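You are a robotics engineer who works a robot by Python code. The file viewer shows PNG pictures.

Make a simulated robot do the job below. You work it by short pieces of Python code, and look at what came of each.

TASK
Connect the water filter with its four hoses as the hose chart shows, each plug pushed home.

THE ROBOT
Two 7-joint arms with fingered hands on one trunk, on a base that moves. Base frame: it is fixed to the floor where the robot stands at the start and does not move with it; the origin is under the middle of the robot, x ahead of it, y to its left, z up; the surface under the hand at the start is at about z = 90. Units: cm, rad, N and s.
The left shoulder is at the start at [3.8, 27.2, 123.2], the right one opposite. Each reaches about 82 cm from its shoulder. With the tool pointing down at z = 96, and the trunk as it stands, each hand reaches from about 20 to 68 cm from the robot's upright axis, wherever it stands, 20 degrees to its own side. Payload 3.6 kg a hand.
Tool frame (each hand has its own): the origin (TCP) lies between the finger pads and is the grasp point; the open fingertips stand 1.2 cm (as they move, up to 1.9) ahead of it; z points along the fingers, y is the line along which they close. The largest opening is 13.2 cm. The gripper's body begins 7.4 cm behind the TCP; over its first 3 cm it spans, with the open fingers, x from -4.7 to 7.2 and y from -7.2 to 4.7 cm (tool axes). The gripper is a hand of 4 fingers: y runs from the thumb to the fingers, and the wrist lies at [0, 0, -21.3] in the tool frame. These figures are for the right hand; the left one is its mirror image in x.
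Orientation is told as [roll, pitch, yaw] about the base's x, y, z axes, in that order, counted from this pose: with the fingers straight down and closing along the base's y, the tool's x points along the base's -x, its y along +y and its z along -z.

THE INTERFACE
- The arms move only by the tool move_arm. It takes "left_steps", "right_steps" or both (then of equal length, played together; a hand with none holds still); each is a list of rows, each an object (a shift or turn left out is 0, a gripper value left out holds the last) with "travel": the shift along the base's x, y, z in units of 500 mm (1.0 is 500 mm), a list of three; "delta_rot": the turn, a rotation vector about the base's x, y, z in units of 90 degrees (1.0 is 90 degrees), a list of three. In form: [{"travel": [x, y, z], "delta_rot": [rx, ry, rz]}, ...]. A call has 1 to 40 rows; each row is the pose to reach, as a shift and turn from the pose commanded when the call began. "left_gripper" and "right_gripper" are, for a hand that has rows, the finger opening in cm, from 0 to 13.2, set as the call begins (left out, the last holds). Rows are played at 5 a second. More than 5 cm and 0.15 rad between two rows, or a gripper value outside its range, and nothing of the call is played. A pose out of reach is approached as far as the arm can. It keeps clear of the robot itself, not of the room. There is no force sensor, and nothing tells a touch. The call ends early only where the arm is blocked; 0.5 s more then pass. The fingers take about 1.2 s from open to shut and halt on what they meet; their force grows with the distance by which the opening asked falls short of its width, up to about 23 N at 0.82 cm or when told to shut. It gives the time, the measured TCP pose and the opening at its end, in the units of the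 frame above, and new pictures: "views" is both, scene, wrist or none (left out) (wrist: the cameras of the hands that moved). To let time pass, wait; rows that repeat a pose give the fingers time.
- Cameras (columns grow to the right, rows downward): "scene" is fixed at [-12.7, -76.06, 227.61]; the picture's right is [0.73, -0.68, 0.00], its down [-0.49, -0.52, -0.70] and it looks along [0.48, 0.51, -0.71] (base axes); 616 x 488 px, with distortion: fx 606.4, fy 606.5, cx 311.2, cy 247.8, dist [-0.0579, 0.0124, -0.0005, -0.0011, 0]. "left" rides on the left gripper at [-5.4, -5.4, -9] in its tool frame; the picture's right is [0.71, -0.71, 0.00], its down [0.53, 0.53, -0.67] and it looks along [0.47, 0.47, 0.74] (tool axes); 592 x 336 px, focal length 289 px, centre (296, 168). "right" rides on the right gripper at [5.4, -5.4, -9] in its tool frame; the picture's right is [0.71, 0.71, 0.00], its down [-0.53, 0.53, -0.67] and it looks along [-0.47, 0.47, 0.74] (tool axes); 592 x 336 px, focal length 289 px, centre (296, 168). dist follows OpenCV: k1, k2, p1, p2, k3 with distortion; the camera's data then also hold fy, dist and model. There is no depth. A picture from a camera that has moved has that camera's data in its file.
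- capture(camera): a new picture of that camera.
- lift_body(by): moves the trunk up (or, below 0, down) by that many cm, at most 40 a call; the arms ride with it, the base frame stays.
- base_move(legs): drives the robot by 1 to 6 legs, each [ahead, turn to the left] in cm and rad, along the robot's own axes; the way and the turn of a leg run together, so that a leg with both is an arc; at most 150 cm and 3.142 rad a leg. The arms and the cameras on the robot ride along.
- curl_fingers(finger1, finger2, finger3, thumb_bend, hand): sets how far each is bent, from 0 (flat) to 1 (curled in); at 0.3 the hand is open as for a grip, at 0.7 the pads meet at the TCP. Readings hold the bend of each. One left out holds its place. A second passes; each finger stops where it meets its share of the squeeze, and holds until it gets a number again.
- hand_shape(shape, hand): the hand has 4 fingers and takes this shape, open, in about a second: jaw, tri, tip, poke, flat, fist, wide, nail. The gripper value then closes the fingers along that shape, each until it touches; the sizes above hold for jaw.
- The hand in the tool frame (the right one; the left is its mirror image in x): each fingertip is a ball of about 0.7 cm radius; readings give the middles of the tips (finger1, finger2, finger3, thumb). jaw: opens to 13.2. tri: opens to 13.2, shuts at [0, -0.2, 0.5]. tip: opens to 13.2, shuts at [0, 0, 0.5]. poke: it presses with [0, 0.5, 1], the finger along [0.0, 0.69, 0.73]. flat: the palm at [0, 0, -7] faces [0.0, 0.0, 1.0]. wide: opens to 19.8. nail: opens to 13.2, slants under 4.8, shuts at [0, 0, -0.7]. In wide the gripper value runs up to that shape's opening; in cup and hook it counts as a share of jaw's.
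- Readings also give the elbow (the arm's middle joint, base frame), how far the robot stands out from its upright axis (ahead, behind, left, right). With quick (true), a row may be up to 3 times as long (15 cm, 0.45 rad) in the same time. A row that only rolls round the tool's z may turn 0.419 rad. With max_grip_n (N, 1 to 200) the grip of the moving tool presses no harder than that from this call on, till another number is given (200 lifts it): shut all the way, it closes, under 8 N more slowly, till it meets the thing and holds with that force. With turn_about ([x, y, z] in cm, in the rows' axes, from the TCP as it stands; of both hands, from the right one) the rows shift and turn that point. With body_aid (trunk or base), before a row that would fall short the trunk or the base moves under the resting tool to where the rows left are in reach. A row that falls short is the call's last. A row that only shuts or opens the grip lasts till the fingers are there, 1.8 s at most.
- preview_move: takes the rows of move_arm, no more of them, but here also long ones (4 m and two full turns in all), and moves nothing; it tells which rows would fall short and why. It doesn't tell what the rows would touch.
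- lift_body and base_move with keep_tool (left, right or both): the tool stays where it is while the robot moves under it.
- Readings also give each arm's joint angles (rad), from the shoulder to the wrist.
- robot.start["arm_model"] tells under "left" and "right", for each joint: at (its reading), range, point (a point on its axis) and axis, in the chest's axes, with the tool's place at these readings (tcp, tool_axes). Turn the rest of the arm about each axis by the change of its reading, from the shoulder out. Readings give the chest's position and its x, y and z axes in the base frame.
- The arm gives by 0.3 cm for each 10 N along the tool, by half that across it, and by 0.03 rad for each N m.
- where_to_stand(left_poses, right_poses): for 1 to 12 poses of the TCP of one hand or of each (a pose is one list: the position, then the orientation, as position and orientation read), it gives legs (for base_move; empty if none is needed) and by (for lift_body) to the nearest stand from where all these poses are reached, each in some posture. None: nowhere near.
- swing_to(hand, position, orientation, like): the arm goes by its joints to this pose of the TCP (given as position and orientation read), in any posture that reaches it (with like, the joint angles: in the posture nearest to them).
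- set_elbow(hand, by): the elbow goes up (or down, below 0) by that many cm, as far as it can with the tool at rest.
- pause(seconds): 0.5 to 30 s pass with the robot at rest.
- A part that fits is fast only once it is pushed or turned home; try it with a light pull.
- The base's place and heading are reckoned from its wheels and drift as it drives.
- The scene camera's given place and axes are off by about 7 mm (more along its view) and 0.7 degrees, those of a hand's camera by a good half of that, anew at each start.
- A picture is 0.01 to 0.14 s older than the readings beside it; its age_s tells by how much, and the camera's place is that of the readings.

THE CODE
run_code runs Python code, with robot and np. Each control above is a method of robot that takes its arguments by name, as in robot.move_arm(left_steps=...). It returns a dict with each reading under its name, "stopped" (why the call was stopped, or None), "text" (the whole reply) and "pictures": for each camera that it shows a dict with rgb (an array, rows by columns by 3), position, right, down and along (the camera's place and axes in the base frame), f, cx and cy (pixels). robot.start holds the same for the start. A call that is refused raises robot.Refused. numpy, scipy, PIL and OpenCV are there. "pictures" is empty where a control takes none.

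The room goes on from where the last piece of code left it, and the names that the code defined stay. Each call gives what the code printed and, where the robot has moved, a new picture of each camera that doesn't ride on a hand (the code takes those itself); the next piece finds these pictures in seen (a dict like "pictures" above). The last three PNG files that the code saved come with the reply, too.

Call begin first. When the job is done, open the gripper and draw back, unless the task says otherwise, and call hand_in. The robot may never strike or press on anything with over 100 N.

Request:
begin()

```text
The code runs in /workdir/runs/start0.
clock: 0.0
left_position: [46.22, 15.46, 138.12]
left_orientation: [0.002, 0.001, -0.001]
left_opening: 13.22
left_shape: jaw
left_bend: [0.3, 0.3, 0.3, 0.3]
left_fingertips: [[-7.31, -0.03, 0.49], [0.04, 7.28, 0.48], [7.26, -0.05, 0.52], [-0.03, -7.4, 0.46]]
left_joint angles: [2.354, 0.696, -1.658, 0.843, -0.855, 2.011, -0.867]
left_elbow: [25.74, 29.82, 145.63]
right_position: [37.62, -18.29, 98.82]
right_orientation: [0.002, 0.0, 0.0]
right_opening: 13.17
right_shape: jaw
right_bend: [0.3, 0.3, 0.3, 0.3]
right_fingertips: [[7.18, 0.12, 0.46], [0.02, 7.21, 0.54], [-7.21, 0.07, 0.49], [0.01, -7.24, 0.42]]
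right_joint angles: [1.059, 0.838, -0.867, 2.101, 1.417, -1.838, -0.201]
right_elbow: [28.99, -45.06, 113.24]
trunk travel left (down, up): [-47.5, 20.1]
robot x, y, heading: [0.14, 0.17, 0.001]
stands out: [54.3, 25.0, 37.5, 52.0]
chest position: [0.39, 0.05, 119.87]
chest axes: [[0.9999, 0.0, -0.0157], [0.0, 1.0, 0.0], [0.0157, 0.0, 0.9999]]
at 0 s; pictures: scene
```

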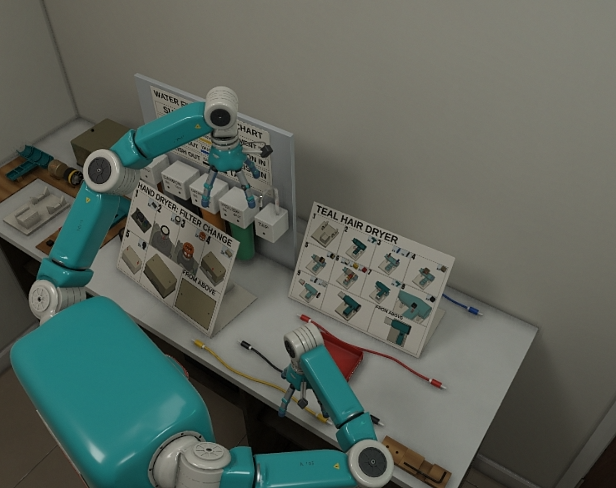

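```python
from PIL import Image
import cv2, json
print(robot.start.keys())
def save(p,name,scale=2):
    im=Image.fromarray(np.asarray(p['rgb']).astype(np.uint8))
    im=im.resize((int(im.width*scale),int(im.height*scale)),Image.LANCZOS)
    im.save(name)
S=robot.start['pictures']['scene']
print({k:v for k,v in S.items() if k!='rgb'})
L=robot.capture(camera='left'); R=robot.capture(camera='right')
print(L['text'])
pl=L['pictures']['left']; pr=R['pictures']['right']
print({k:v for k,v in pl.items() if k!='rgb'})
save(S,'s.png',2.5); save(pl,'l.png'); save(pr,'r.png')
print(robot.start['arm_model'])
```

```text
dict_keys(['stopped', 'text', 'clock', 'left_position', 'left_orientation', 'left_opening', 'left_shape', 'left_bend', 'left_fingertips', 'left_joint angles', 'left_elbow', 'right_position', 'right_orientation', 'right_opening', 'right_shape', 'right_bend', 'right_fingertips', 'right_joint angles', 'right_elbow', 'trunk travel left (down, up)', 'robot x, y, heading', 'stands out', 'chest position', 'chest axes', 'pictures', 'arm_model'])
{'position': array([-12.7 , -76.06, 227.61]), 'right': array([ 0.7303, -0.6831,  0.    ]), 'down': array([-0.4862, -0.5198, -0.7024]), 'along': array([ 0.4798,  0.513 , -0.7118]), 'f': 606.4, 'cx': 311.2, 'cy': 247.8, 'fy': 606.5, 'dist': array([-0.0579,  0.0124, -0.0005, -0.0011,  0.    ]), 'model': 'radial', 'age_s': 0.02}
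taken
{'position': array([ 51.64,  10.04, 147.28]), 'right': array([-7.066e-01, -7.077e-01,  7.000e-04]), 'down': array([-0.5264,  0.5263,  0.6678]), 'along': array([-0.473 ,  0.4714, -0.7443]), 'f': 288.9, 'cx': 296.0, 'cy': 168.0, 'age_s': 0.018}
{'left': {'at': [2.35515, 0.69621, -1.65771, 0.84334, -0.85521, 2.01132, -0.86673], 'range': [[-1.15192, 2.96706], [-0.40143, 2.56563], [-2.56563, 2.56563], [0.03491, 2.51327], [-2.86234, 2.86234], [-2.00713, 2.00713], [-3.00197, 3.00197]], 'point': [[1.89, 21.46, 0.15], [3.31, 27.25, 3.43], [9.42, 28.9, 10.33], [24.63, 30.0, 26.22], [31.7, 26.82, 32.0], [45.08, 15.37, 40.57], [45.16, 15.36, 35.07]], 'axis': [[0.0003, -0.9553, -0.2955], [-0.707, -0.2092, 0.6756], [-0.6523, -0.1762, -0.7372], [0.6806, 0.2919, -0.672], [-0.6829, 0.5849, -0.4376], [0.6468, 0.7626, 0.0101], [-0.016, 0.0004, 0.9999]], 'slides': [False, False, False, False, False, False, False], 'tcp': [45.42, 15.36, 19.28], 'tool_axes': [[-0.9999, -0.0006, -0.016], [-0.0005, 1.0, -0.0004], [0.016, -0.0004, -0.9999]]}, 'right': {'at': [1.06011, 0.83793, -0.86743, 2.10103, 1.41651, -1.83853, -0.20124], 'range': [[-1.15192, 2.96706], [-0.40143, 2.56563], [-2.56563, 2.56563], [0.03491, 2.51327], [-2.86234, 2.86234], [-2.00713, 2.00713], [-3.00197, 3.00197]], 'point': [[1.89, -21.46, 0.15], [3.64, -27.96, 1.13], [10.66, -33.7, -1.2], [28.94, -44.95, -6.16], [33.52, -36.7, -4.08], [37.2, -18.19, 1.15], [37.29, -18.19, -4.35]], 'axis': [[-0.0003, -0.9553, 0.2955], [-0.4881, -0.2578, -0.8338], [0.7494, -0.6136, -0.2489], [0.0828, -0.2861, 0.9546], [0.1877, 0.9452, 0.267], [0.9798, -0.1992, 0.0162], [0.0164, -0.0006, -0.9999]], 'slides': [False, False, False, False, False, False, False], 'tcp': [37.55, -18.2, -20.14], 'tool_axes': [[-0.9999, -0.0008, -0.0164], [-0.0008, 1.0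, -0.0006], [0.0164, -0.0006, -0.9999]]}}
at 0 s; pictures: s.png, l.png, r.png
```

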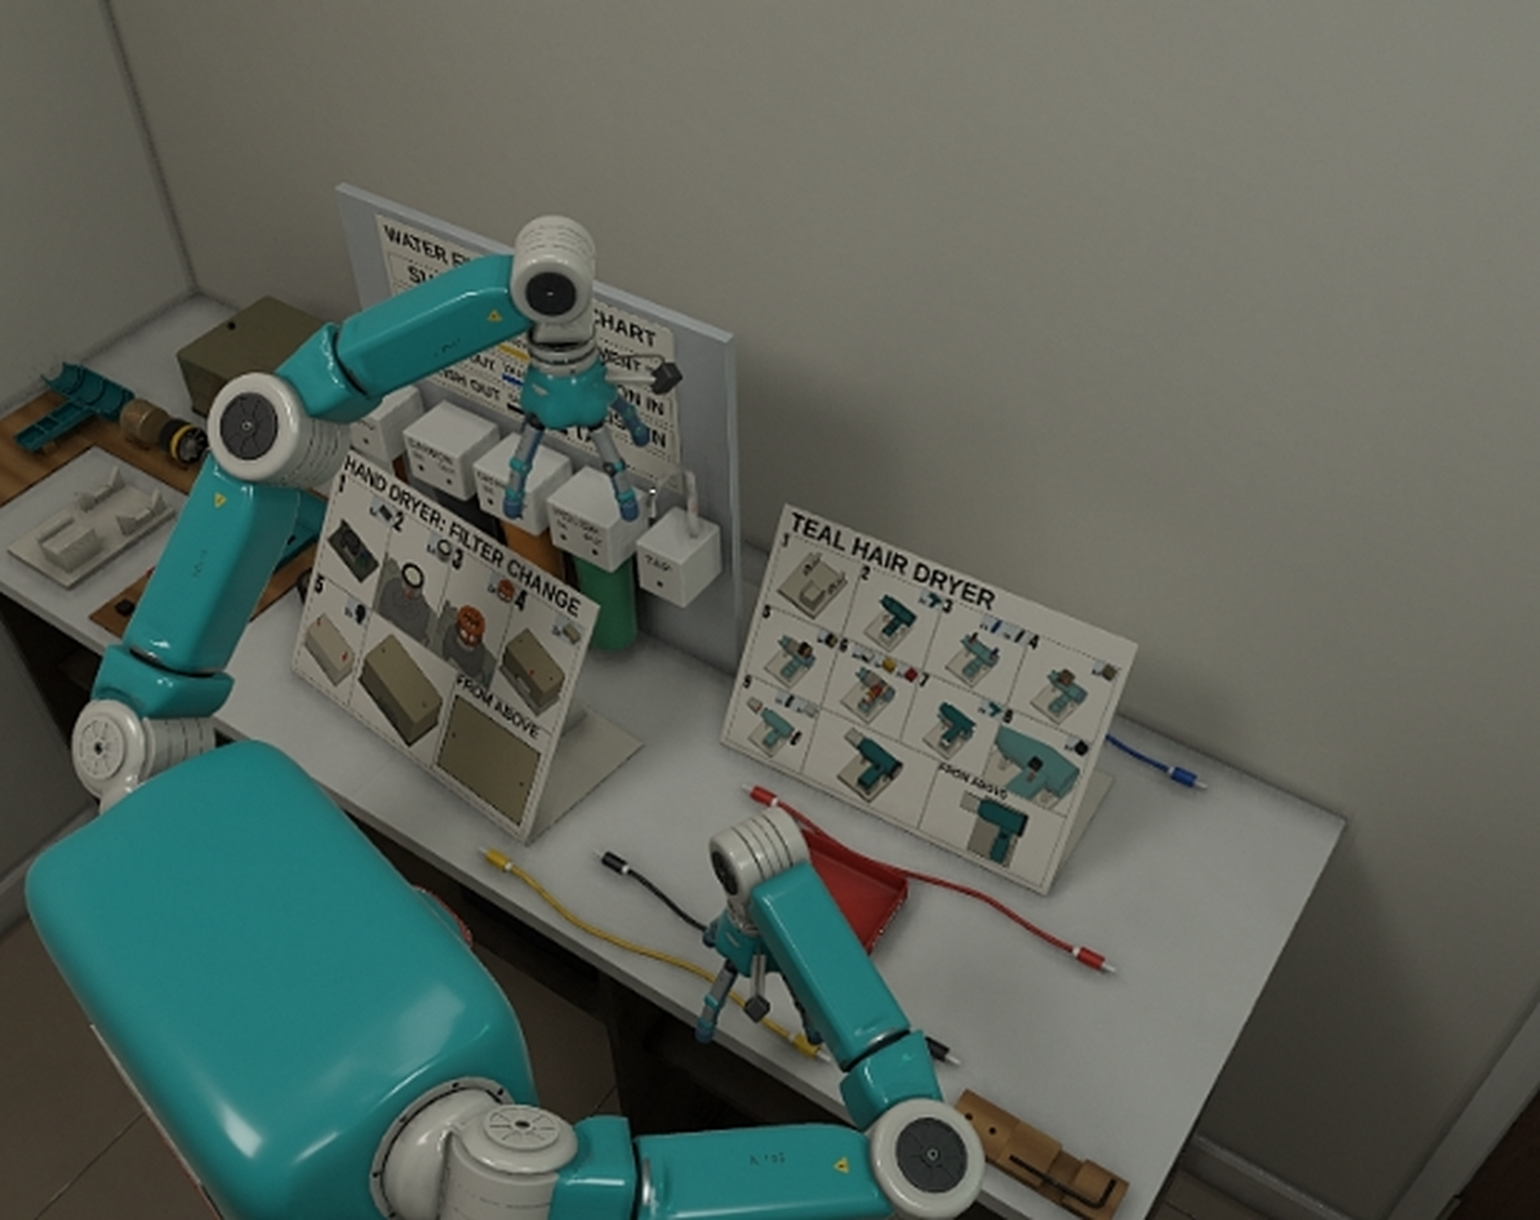

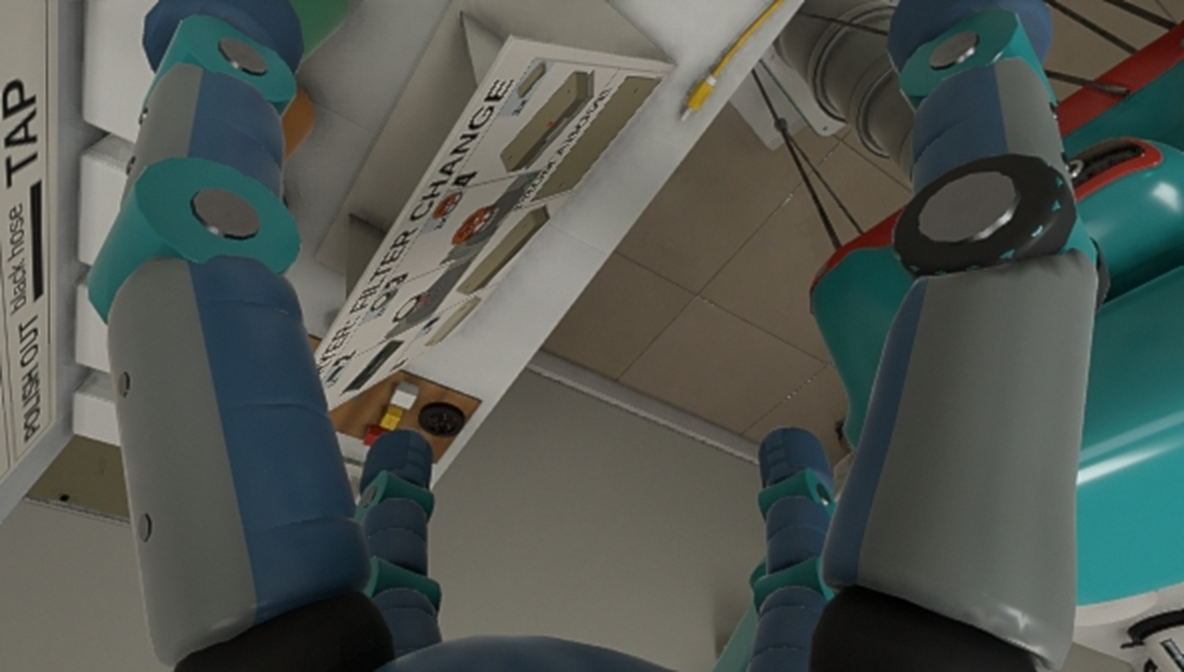

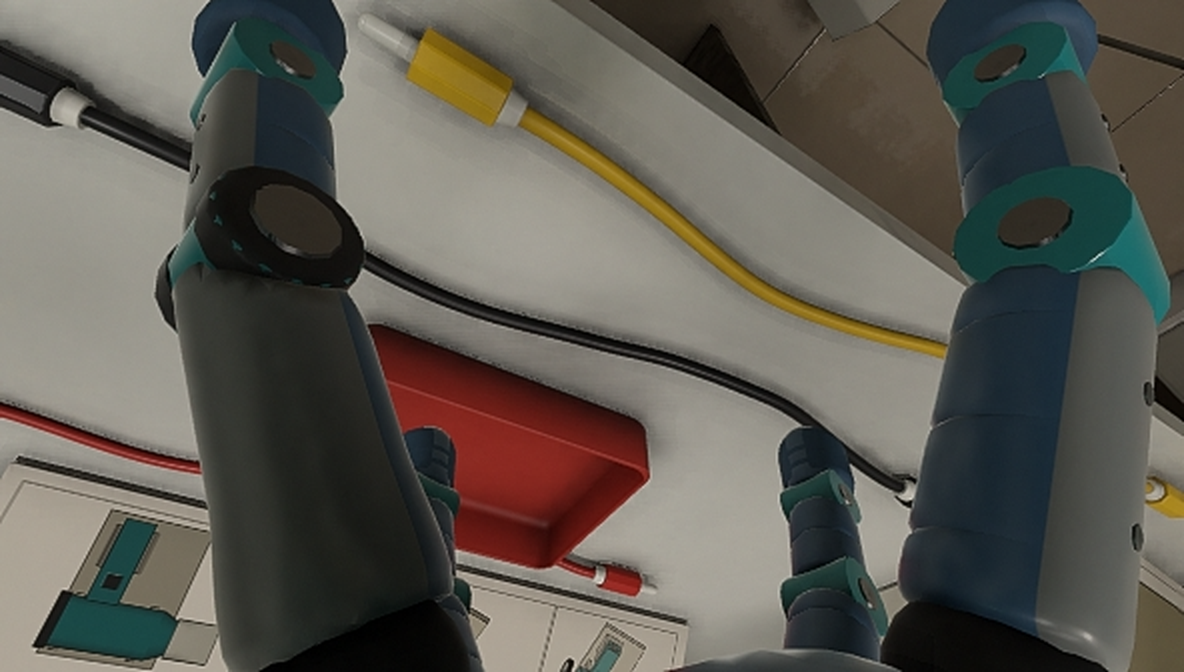

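```python
from scipy.spatial.transform import Rotation as Rot
np.set_printoptions(precision=2,suppress=True,linewidth=150)
def ray(p,u,v):
    f=p['f']; fy=p.get('fy',f)
    if 'dist' in p and p['dist'] is not None:
        K=np.array([[f,0,p['cx']],[0,fy,p['cy']],[0,0,1.]])
        x,y=cv2.undistortPoints(np.array([[[u,v]]],float),K,np.array(p['dist'],float))[0,0]
    else:
        x,y=(u-p['cx'])/f,(v-p['cy'])/fy
    d=np.array(p['along'])+x*np.array(p['right'])+y*np.array(p['down'])
    return np.array(p['position'],float),d/np.linalg.norm(d)
def onz(p,u,v,z):
    o,d=ray(p,u,v); return o+d*(z-o[2])/d[2]
def onplane(p,u,v,p0,n):
    o,d=ray(p,u,v); return o+d*np.dot(np.array(p0)-o,n)/np.dot(d,n)
def proj(p,X):
    X=np.array(X,float)-p['position']
    z=X@p['along']; x=X@p['right']/z; y=X@p['down']/z
    if 'dist' in p and p['dist'] is not None:
        k1,k2,p1,p2,k3=p['dist']; r2=x*x+y*y
        s=1+k1*r2+k2*r2*r2+k3*r2**3
        x,y=x*s+2*p1*x*y+p2*(r2+2*x*x), y*s+p1*(r2+2*y*y)+2*p2*x*y
    return np.array([p['cx']+p['f']*x,p['cy']+p.get('fy',p['f'])*y])
def tri(obs):
    A=np.zeros((3,3));b=np.zeros(3);rs=[]
    for p,u,v in obs:
        o,d=ray(p,u,v);M=np.eye(3)-np.outer(d,d);A+=M;b+=M@o;rs.append((o,M))
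    X=np.linalg.solve(A,b)
    return X,np.array([np.linalg.norm(M@(X-o)) for o,M in rs])
for n,(u,v) in dict(y1=(495,858),y2=(805,1047),k1=(612,860),k2=(938,1050),r1=(762,795),r2=(1090,958),b2=(1183,777),tabR=(1345,820),tabfar=(197,293),tabF1=(230,735),tabF2=(950,1160),sign1a=(525,843),sign1b=(290,668),sign1base=(643,745),sign2a=(720,742),sign2b=(1045,895),sign2base=(1115,778),boardbase=(737,675),green=(610,645)).items():
    print(n,onz(S,u/2.5,v/2.5,90))
```

```text
y1 [31.85 17.42 90.  ]
y2 [ 40.96 -22.67  90.  ]
k1 [41.18  8.38 90.  ]
k2 [ 50.42 -32.03  90.  ]
r1 [59.43  3.74 90.  ]
r2 [ 69.88 -35.75  90.  ]
b2 [ 96.88 -27.84  90.  ]
tabR [105.3 -44.4  90. ]
tabfar [ 61.87 143.05  90.  ]
tabF1 [19.06 53.63 90.  ]
tabF2 [ 42.75 -40.71  90.  ]
sign1a [35.51 16.81 90.  ]
sign1b [30.   58.33 90.  ]
sign1base [54.22 18.8  90.  ]
sign2a [61.17 12.95 90.  ]
sign2b [ 72.54 -27.36  90.  ]
sign2base [ 90.97 -22.47  90.  ]
boardbase [69.82 19.56 90.  ]
green [61.59 34.23 90.  ]
at 0 s; pictures: none, as the robot has not moved
```

```python
R0=np.diag([-1.,1,-1])
def R_of(o): return Rot.from_euler('xyz',o).as_matrix()@R0
def o_of(R): return Rot.from_matrix(R@R0.T).as_euler('xyz')
ST={'last':robot.start}
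CMD={}
def sync(r,hands=('left','right')):
    ST['last']=r
    for h in hands:
        if h+'_position' in r: CMD[h]=(np.array(r[h+'_position'],float),R_of(r[h+'_orientation']))
sync(robot.start)
def pose(h,r=None):
    r=r or ST['last']; return np.array(r[h+'_position'],float),R_of(r[h+'_orientation'])
def mkrows(h,wps,step=4.0,astep=0.13):
    p0,Rr0=CMD[h]; rows=[]; pa,Ra=p0,Rr0; poses=[]
    for p,R in wps:
        p=np.array(p,float) if p is not None else pa
        R=R if R is not None else Ra
        rv=Rot.from_matrix(R@Ra.T).as_rotvec()
        n=max(1,int(np.ceil(max(np.linalg.norm(p-pa)/step,np.linalg.norm(rv)/astep)-1e-9)))
        for i in range(1,n+1):
            poses.append((pa+(p-pa)*i/n,Rot.from_rotvec(rv*i/n).as_matrix()@Ra))
        pa,Ra=p,R
    return poses
def torows(h,poses):
    p0,Rr0=CMD[h]
    return [dict(travel=[float(x) for x in (p-p0)/50],delta_rot=[float(x) for x in Rot.from_matrix(R@Rr0.T).as_rotvec()/(np.pi/2)]) for p,R in poses]
def prev(h,wps,step=8,astep=0.3):
    r=robot.preview_move(**{h+'_steps':torows(h,mkrows(h,wps,step,astep))}); print(r['text']); return r
def go(h,wps,step=4.0,astep=0.13,grip=None,verbose=True,**kw):
    poses=mkrows(h,wps,step,astep)
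    while poses:
        ch,poses=poses[:40],poses[40:]
        a={h+'_steps':torows(h,ch)}
        if grip is not None: a[h+'_gripper']=grip
        r=robot.move_arm(**a,**kw); ST['last']=r
        CMD[h]=ch[-1]
        p,R=pose(h,r); ep=p-ch[-1][0]; ea=Rot.from_matrix(R@ch[-1][1].T).as_rotvec()
        if r['stopped'] or np.linalg.norm(ep)>1.0 or np.linalg.norm(ea)>0.08:
            print('!!',r['stopped'],'err',ep,ea); print(r['text']); 
            if r['stopped']: sync(r,[h])
            return r
    if verbose: print(h,'at',p,'err',ep,np.round(ea,3),'open',r[h+'_opening'],'q',np.array(r[h+'_joint angles']),'t',r['clock'])
    return r
def cap(c):
    return robot.capture(camera=c)['pictures'][c]
CAMT={'left':(np.array([-5.4,-5.4,-9]),np.array([[0.7071,-0.7071,0],[0.526,0.526,-0.668],[0.472,0.472,0.744]]).T),
      'right':(np.array([5.4,-5.4,-9]),np.array([[0.7071,0.7071,0],[-0.526,0.526,-0.668],[-0.472,0.472,0.744]]).T)}
def unit(v): v=np.array(v,float); return v/np.linalg.norm(v)
def campose(h,cpos,target,down=(0,0,-1)):
    al=unit(np.array(target,float)-np.array(cpos,float)); dn=np.array(down,float); dn=unit(dn-al*(dn@al)); rt=np.cross(dn,al)
    Rc=np.array([rt,dn,al]).T
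    R=Rot.from_matrix(Rc@CAMT[h][1].T).as_matrix()
    return np.array(cpos,float)-R@CAMT[h][0],R
nb=unit([0.97,0.244,0])
for n,(u,v) in dict(tr=(733,335),tl=(343,185)).items(): print(n,onplane(S,u/2.5,v/2.5,[69.8,19.6,90],nb))
for n,(u,v) in dict(tap=(661,585),pin=(563,540),pout=(595,552),taptop=(683,565),cin=(421,468)).items():
    print(n,[onplane(S,u/2.5,v/2.5,np.array([69.8,19.6,90])-nb*d,nb) for d in (8,10,12)])
for n,(u,v),b in [('s1tr',(600,603),[35.5,16.8,90]),('s1tl',(348,450),[35.5,16.8,90])]:
    print(n,[onz(S,u/2.5,v/2.5,z) for z in (110,115,120)])
for n,(u,v) in [('s2tl',(787,505)),('s2tr',(1137,643))]:
    print(n,[onz(S,u/2.5,v/2.5,z) for z in (110,115,120)])
```

```text
tr [ 69.98  18.88 140.37]
tl [ 56.98  70.56 140.93]
tap [array([ 60.98,  21.88, 109.62]), array([ 59.43,  19.82, 112.09]), array([ 57.89,  17.77, 114.57])]
pin [array([ 57.57,  35.42, 109.53]), array([ 56.1 ,  33.08, 112.01]), array([ 54.62,  30.75, 114.48])]
pout [array([ 58.72,  30.86, 110.  ]), array([ 57.22,  28.61, 112.47]), array([ 55.72,  26.37, 114.94])]
taptop [array([ 61.78,  18.7 , 114.36]), array([ 60.21,  16.71, 116.74]), array([ 58.65,  14.73, 119.11])]
cin [array([ 52.27,  56.49, 110.57]), array([ 50.91,  53.71, 113.02]), array([ 49.55,  50.93, 115.48])]
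s1tr [array([ 53.99,  23.97, 110.  ]), array([ 51.16,  19.72, 115.  ]), array([ 48.32,  15.46, 120.  ])]
s1tl [array([ 47.94,  66.26, 110.  ]), array([ 45.36,  60.21, 115.  ]), array([ 42.79,  54.16, 120.  ])]
s2tl [array([ 80.29,  21.81, 110.  ]), array([ 76.34,  17.65, 115.  ]), array([ 72.39,  13.49, 120.  ])]
s2tr [array([ 92.4 , -20.33, 110.  ]), array([ 87.93, -22.7 , 115.  ]), array([ 83.46, -25.07, 120.  ])]
at 0 s; pictures: none, as the robot has not moved
```

```python
p,R=campose('left',[28,36,142],[60,45,124],down=(0,0,1))
print(p,o_of(R),R)
r=prev('left',[([40,25,138],None),(p,R)])
```

```text
[ 37.84  38.77 136.09] [ 0.25  0.24 -2.05] [[ 0.45  0.83  0.32]
 [ 0.86 -0.5   0.09]
 [ 0.24  0.24 -0.94]]
every row is in reach
left fingertips at the last pose, as now bent (base frame): [[34.6, 32.4, 134.1], [44.0, 35.1, 137.5], [41.2, 45.0, 137.5], [31.8, 42.3, 134.1]]
at 0 s; pictures: scene
```

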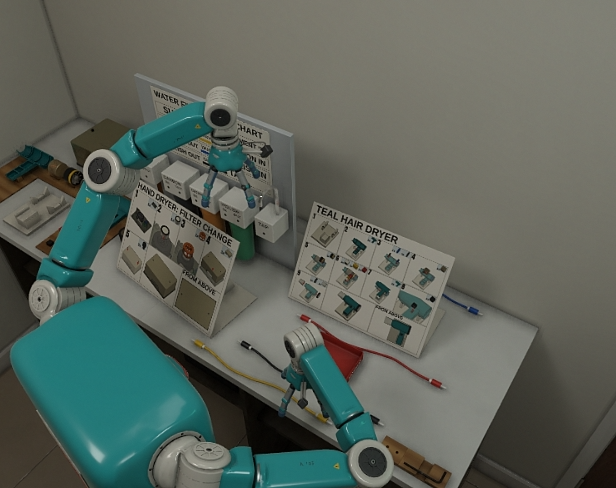

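```python
r=go('left',[([38,20,139],None),(p,R)])
r=robot.hand_shape(shape='wide',hand='left'); ST['last']=r
pl1=cap('left')
def savef(p,name,scale=2.5):
    im=Image.fromarray(np.asarray(p['rgb']).astype(np.uint8)).rotate(180)
    im.resize((int(im.width*scale),int(im.height*scale)),Image.LANCZOS).save(name)
savef(pl1,'l.png'); save(cap('scene'),'s.png',2.5)
```

```text
left at [ 37.82  38.68 136.23] err [-0.02 -0.09  0.14] [0. 0. 0.] open 13.22 q [ 2.45  1.56 -1.62  1.7  -1.16  1.9  -3.01] t 5.3
at 6 s; pictures: scene, l.png, s.png
```

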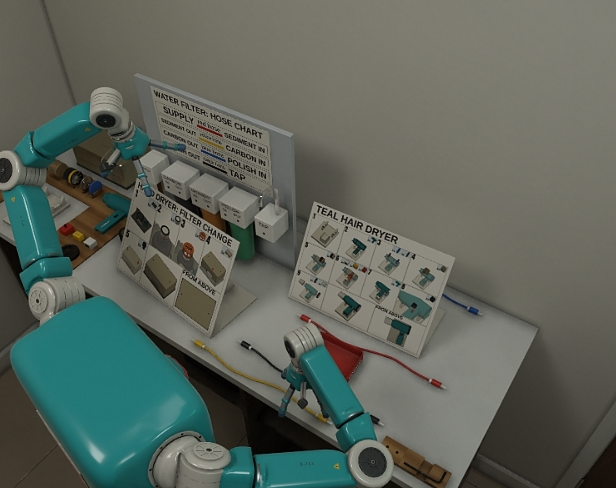

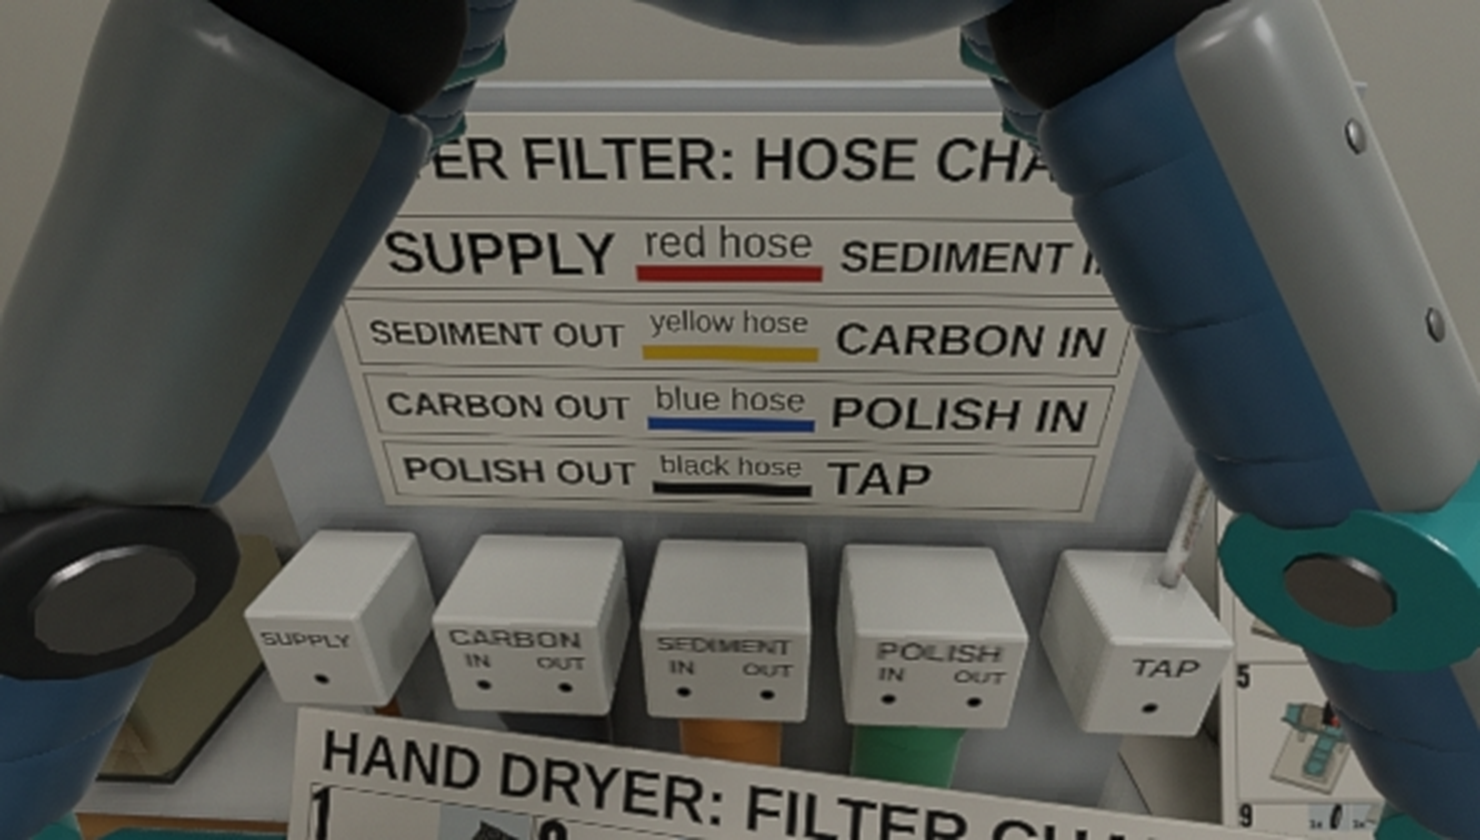

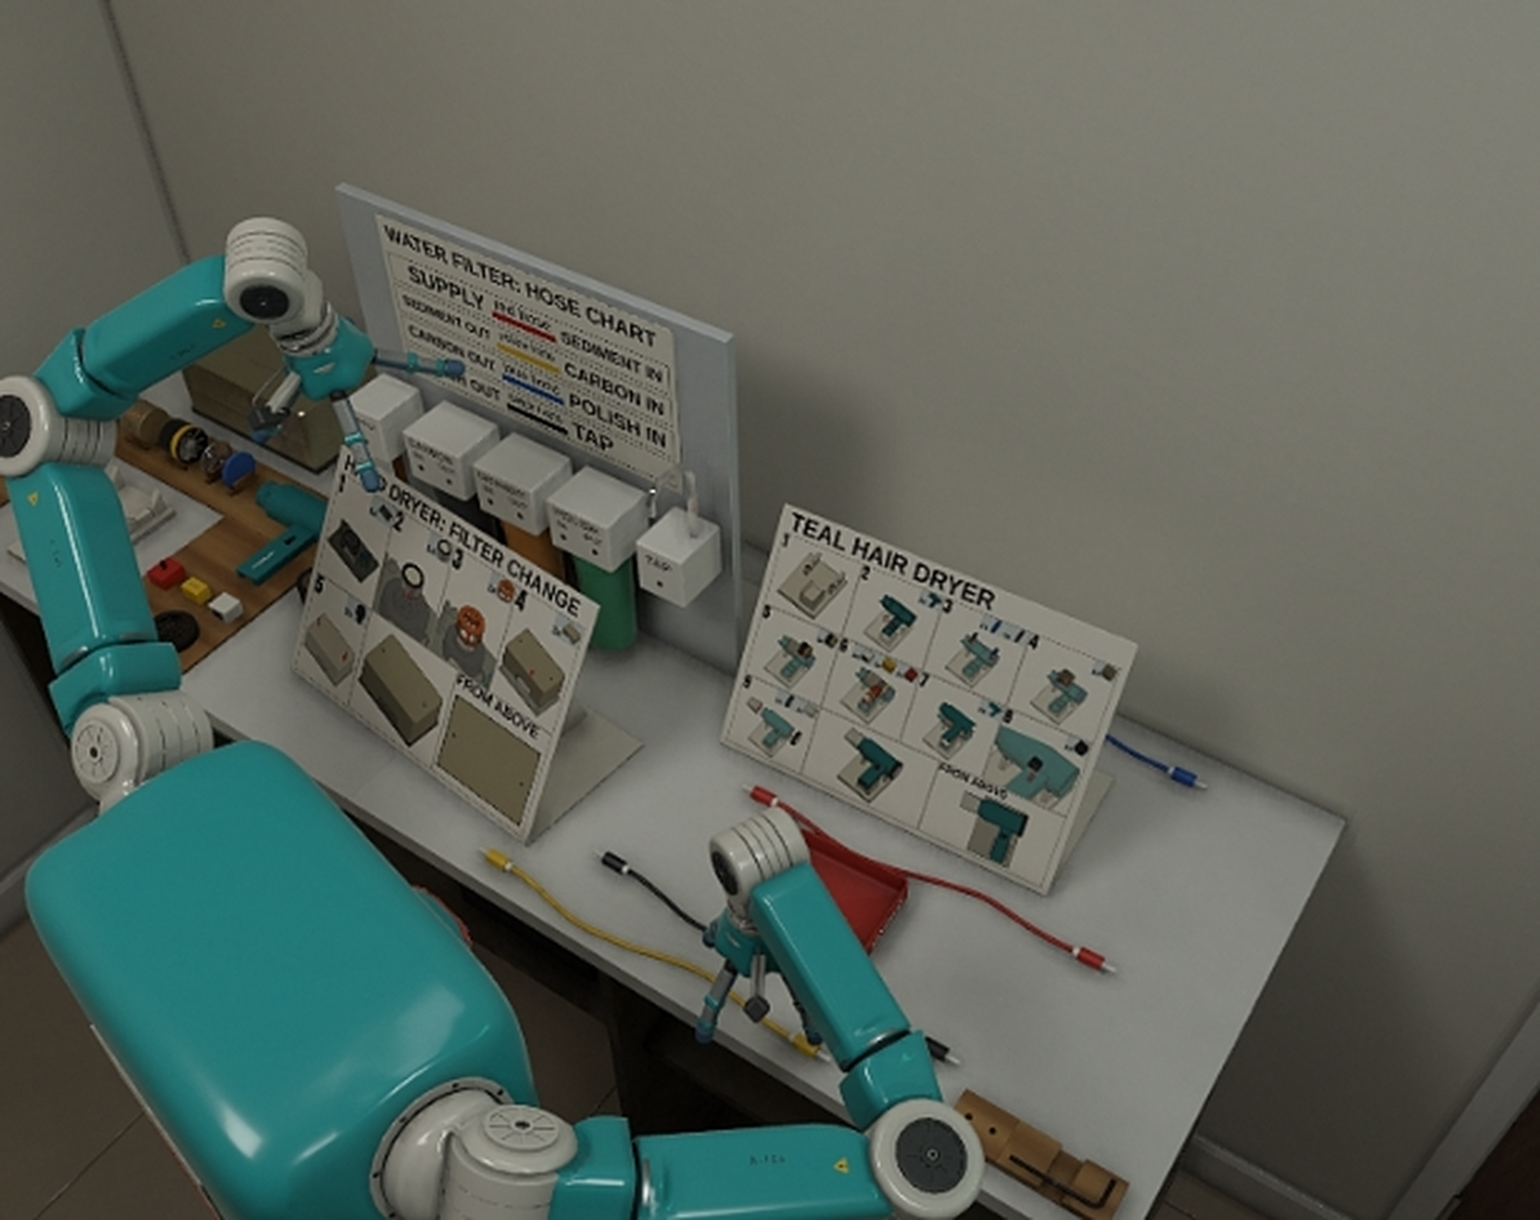

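```python
p,R=campose('left',[27,46,140],[54,46,113],down=(0,0,1))
r=go('left',[(p,R)]); pl2=cap('left'); savef(pl2,'l2.png')
p,R=campose('left',[33,22,140],[56,34,113],down=(0,0,1))
r=go('left',[(p,R)]); pl3=cap('left'); savef(pl3,'l3.png')
```

```text
!! None err [ 2.22 -6.58  4.16] [ 0.03 -0.25  0.25]
clock: 7.1
left_position: [37.33, 39.42, 135.58]
left_orientation: [0.221, 0.216, -2.081]
left_opening: 19.68
left_shape: wide
left_bend: [0.0, 0.0, 0.0, 0.07]
left_fingertips: [[-10.26, -0.03, -1.63], [-0.05, 10.3, -1.56], [10.23, -0.07, -1.65], [0.0, -10.21, -1.57]]
left_joint angles: [2.15, 1.566, -1.255, 1.696, -1.199, 2.009, -3.005]
left_elbow: [13.54, 52.74, 138.03]
left hand out of reach, approached as far as the arm can: row 1 (row 1: joint 6, 7 at its end (1 is at the shoulder); short by 1.2 cm and 0.052 rad)
right_position: [37.63, -18.26, 98.77]
right_orientation: [0.002, 0.0, 0.0]
right_opening: 13.17
right_shape: jaw
right_bend: [0.3, 0.3, 0.3, 0.3]
right_fingertips: [[7.18, 0.12, 0.46], [0.02, 7.21, 0.54], [-7.21, 0.07, 0.49], [0.01, -7.24, 0.42]]
right_joint angles: [1.061, 0.838, -0.867, 2.101, 1.419, -1.84, -0.201]
right_elbow: [29.27, -44.82, 113.09]
left joints allow a turn about the tool's z of: [0.0, -6.109]
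trunk travel left (down, up): [-47.5, 20.1]
robot x, y, heading: [0.14, 0.17, 0.001]
stands out: [46.4, 25.0, 59.8, 51.9]
chest position: [0.42, 0.01, 119.81]
chest axes: [[0.9999, -0.0001, -0.016], [0.0001, 1.0, -0.0003], [0.016, 0.0003, 0.9999]]
!! None err [ 2.06 -6.66  4.2 ] [ 0.15 -0.2   0.24]
clock: 8.7
left_position: [42.1, 19.01, 135.46]
left_orientation: [0.198, 0.207, -1.609]
left_opening: 19.66
left_shape: wide
left_bend: [0.0, 0.0, 0.0, 0.07]
left_fingertips: [[-10.24, 0.01, -1.69], [0.07, 10.33, -1.75], [10.28, -0.04, -1.72], [0.0, -10.21, -1.57]]
left_joint angles: [2.417, 0.951, -1.621, 1.447, -1.031, 1.873, -2.257]
left_elbow: [21.79, 37.1, 146.88]
right_position: [37.68, -18.1, 98.7]
right_orientation: [0.002, 0.002, 0.0]
right_opening: 13.17
right_shape: jaw
right_bend: [0.3, 0.3, 0.3, 0.3]
right_fingertips: [[7.18, 0.12, 0.46], [0.02, 7.21, 0.54], [-7.21, 0.07, 0.49], [0.01, -7.24, 0.42]]
right_joint angles: [1.059, 0.838, -0.869, 2.1, 1.415, -1.838, -0.202]
right_elbow: [29.46, -44.77, 113.14]
left joints allow a turn about the tool's z of: [0.698, -5.585]
trunk travel left (down, up): [-47.5, 20.1]
robot x, y, heading: [0.14, 0.17, 0.001]
stands out: [52.8, 25.0, 44.5, 52.0]
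chest position: [0.36, -0.02, 119.81]
chest axes: [[0.9999, -0.0001, -0.0157], [0.0001, 1.0, 0.0], [0.0157, 0.0, 0.9999]]
at 9 s; pictures: scene, l2.png, l3.png
```

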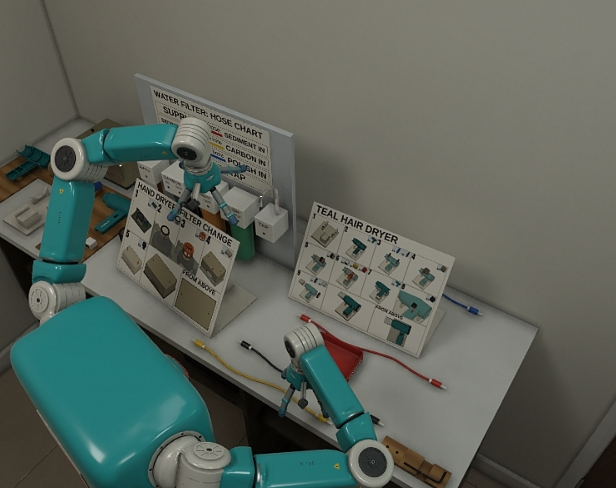

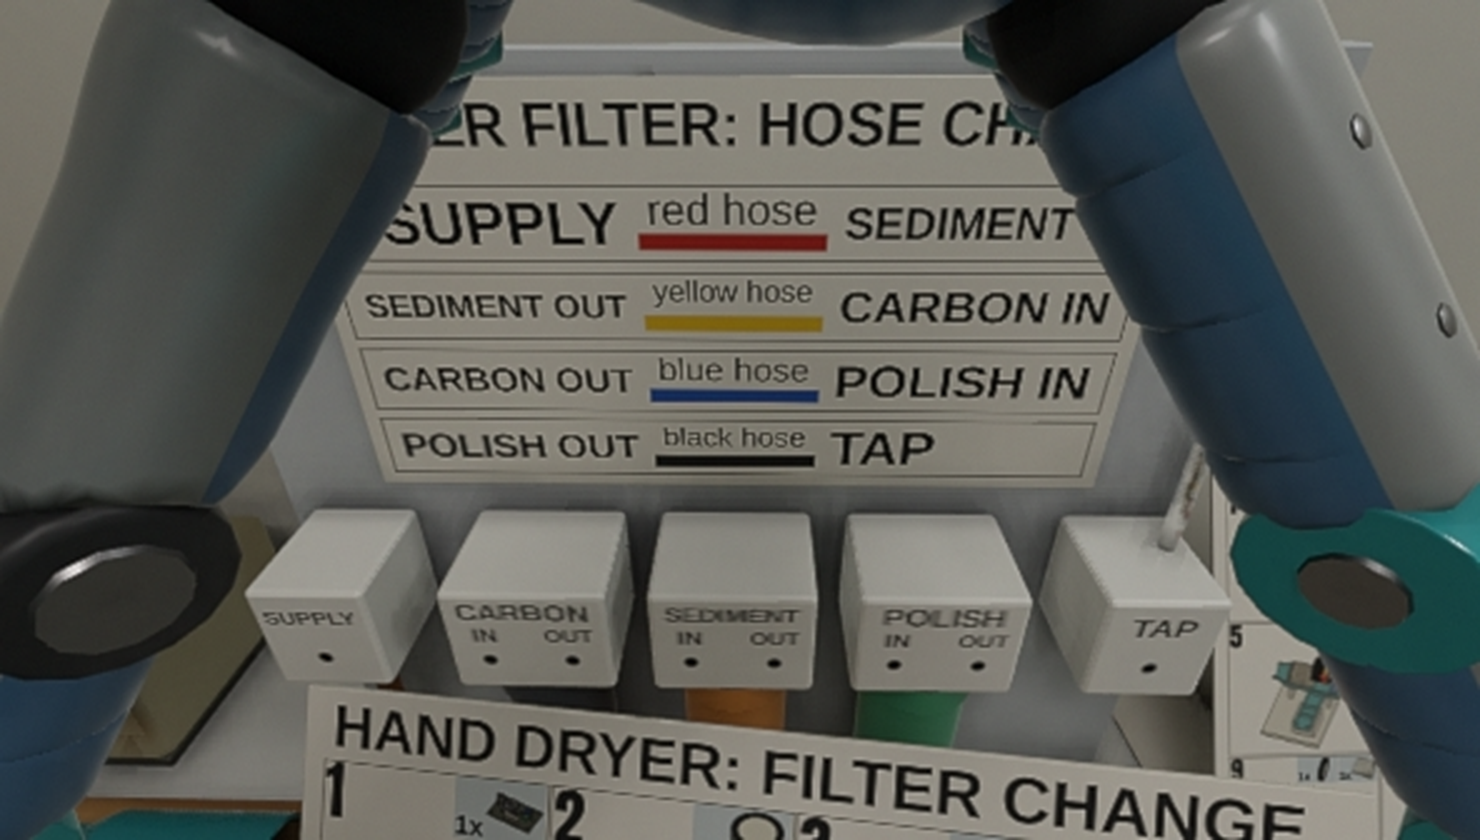

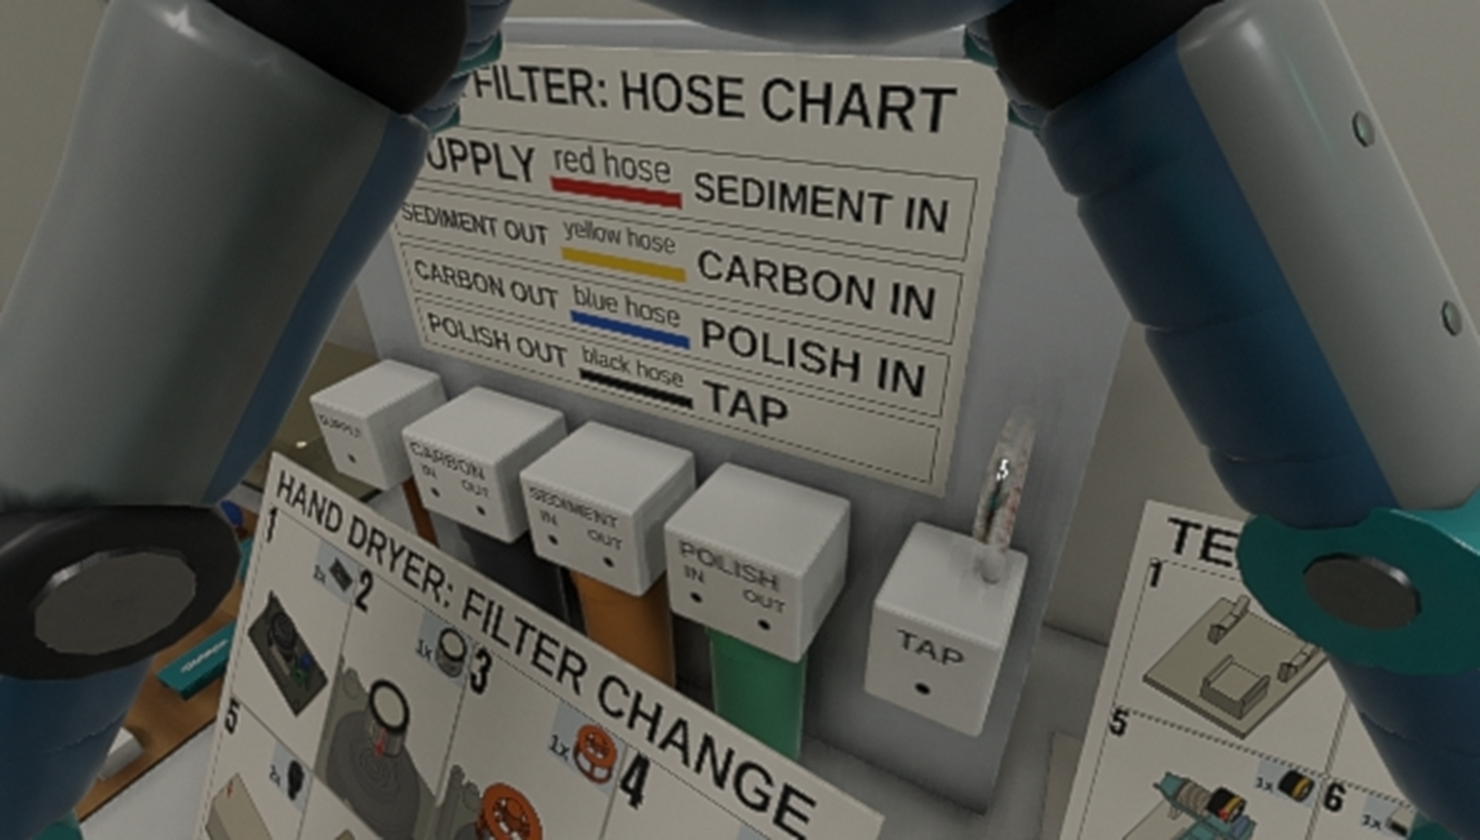

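```python
def go(h,wps,step=4.0,astep=0.13,grip=None,verbose=True,**kw):
    poses=mkrows(h,wps,step,astep)
    while poses:
        ch,poses=poses[:40],poses[40:]
        a={h+'_steps':torows(h,ch)}
        if grip is not None: a[h+'_gripper']=grip
        r=robot.move_arm(**a,**kw); ST['last']=r
        CMD[h]=ch[-1]
        p,R=pose(h,r); ep=p-ch[-1][0]; ea=Rot.from_matrix(R@ch[-1][1].T).as_rotvec()
        short=('out of reach' in r['text'])
        if r['stopped'] or short or np.linalg.norm(ep)>1.5 or np.linalg.norm(ea)>0.12:
            print('!!',r['stopped'],'err',ep,ea); print('\n'.join(l for l in r['text'].split('\n') if l.startswith(h) or not (l.startswith('left') or l.startswith('right'))))
            sync(r,[h]); raise RuntimeError('move fell short')
    if verbose: print(h,'at',p,'err',ep,np.round(ea,3),'open',r[h+'_opening'],'q',np.array(r[h+'_joint angles']),'t',r['clock'])
    return r
sync(ST['last'],['left'])
def F(u,v,s=2.5): # pixel in flipped, scaled picture -> raw pixel
    return (591-((u+.5)/s-.5),335-((v+.5)/s-.5))
def U(u,v,s=2.5): return ((u+.5)/s-.5,(v+.5)/s-.5)
names=['SUP','CIN','COUT','SIN','SOUT','PIN','POUT','TAP']
o1=[(321,679),(484,685),(565,687),(683,692),(767,694),(888,699),(974,702),(1149,708)]
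o2=[(326,657),(490,659),(572,660),(691,662),(774,663),(893,665),(978,666),(1148,668)]
o3=[(352,458),(435,492),(481,511),(552,539),(608,562),(696,597),(764,625),(922,688)]
P={}
for n,a,b,c in zip(names,o1,o2,o3):
    X,e=tri([(pl1,*F(*a)),(pl2,*F(*b)),(pl3,*F(*c))]); P[n]=X; print(n,X,e, proj(S,X)*2.5)
print('signTL',tri([(pl1,*F(299,708)),(pl2,*F(309,685)),(pl3,*F(273,451))]), tri([(pl1,*F(299,708)),(pl3,*F(273,451)),(S,*U(348,450))]))
print('signTR',tri([(pl3,*F(885,817)),(S,*U(600,603))]))
print('sign2TL',tri([(pl3,*F(1147,500)),(S,*U(787,505))]))
print('sed top front',tri([(pl1,*F(641,630)),(pl3,*F(520,473))]),tri([(pl1,*F(812,635)),(pl3,*F(640,517))]))
print('sed top back',tri([(pl1,*F(657,540)),(pl3,*F(592,422))]),tri([(pl1,*F(806,543)),(pl3,*F(694,453))]))
print('sed bot front',tri([(pl1,*F(648,718)),(pl3,*F(536,553))]),tri([(pl1,*F(806,722)),(pl3,*F(643,597))]))
```

```text
SUP [ 49.07  66.3  109.89] [0.04 0.1  0.09] [355.85 446.62]
CIN [ 51.16  57.23 109.95] [0.06 0.13 0.11] [410.72 473.19]
COUT [ 52.25  52.8  109.92] [0.05 0.12 0.14] [438.92 486.69]
SIN [ 53.61  46.31 110.12] [0.02 0.1  0.09] [479.46 506.36]
SOUT [ 54.72  41.85 110.08] [0.03 0.1  0.12] [509.5  520.71]
PIN [ 56.24  35.46 110.06] [0.03 0.1  0.08] [553.06 541.77]
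POUT [ 57.25  30.96 110.13] [0.01 0.11 0.1 ] [584.14 556.82]
TAP [ 59.37  21.97 110.18] [0.03 0.11 0.08] [649.   587.85]
signTL (array([ 43.17,  59.8 , 116.53]), array([0.05, 0.09, 0.08])) (array([ 43.48,  58.92, 116.84]), array([0.7 , 0.52, 1.18]))
signTR (array([ 49.57,  18.38, 116.44]), array([0.68, 0.68]))
sign2TL (array([ 75.83,  17.23, 115.42]), array([0.2, 0.2]))
sed top front (array([ 53.29,  48.32, 114.56]), array([0.07, 0.07])) (array([ 55.93,  39.75, 113.97]), array([0.04, 0.04]))
sed top back (array([ 60.78,  50.4 , 114.18]), array([0.06, 0.06])) (array([ 62.26,  41.35, 114.77]), array([0.06, 0.06]))
sed bot front (array([ 53.29,  48.37, 107.72]), array([0.02, 0.02])) (array([ 55.47,  39.7 , 107.68]), array([0., 0.]))
at 9 s; pictures: none, as the robot has not moved
```

```python
sync(ST['last'],['right'])
pr0=cap('right')
r=go('right',[([37.6,-27,100],None)]); pr1=cap('right'); save(pr1,'r1.png',2.5)
r=go('right',[([40,-30,118],None)]); 
r=robot.hand_shape(shape='wide',hand='right'); ST['last']=r
pr2=cap('right'); save(pr2,'r2.png',2.5); save(pr0,'r0.png',2.5)
```

```text
right at [ 37.56 -27.22 100.23] err [-0.04 -0.22  0.23] [0. 0. 0.] open 13.17 q [ 1.05  1.18 -0.88  2.16  1.55 -1.69 -0.4 ] t 10.3
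right at [ 39.91 -30.13 118.25] err [-0.09 -0.13  0.25] [-0. -0.  0.] open 13.17 q [ 1.57  1.33 -0.99  1.89  1.95 -1.86 -0.58] t 11.8
at 13 s; pictures: scene, r1.png, r2.png, r0.png
```

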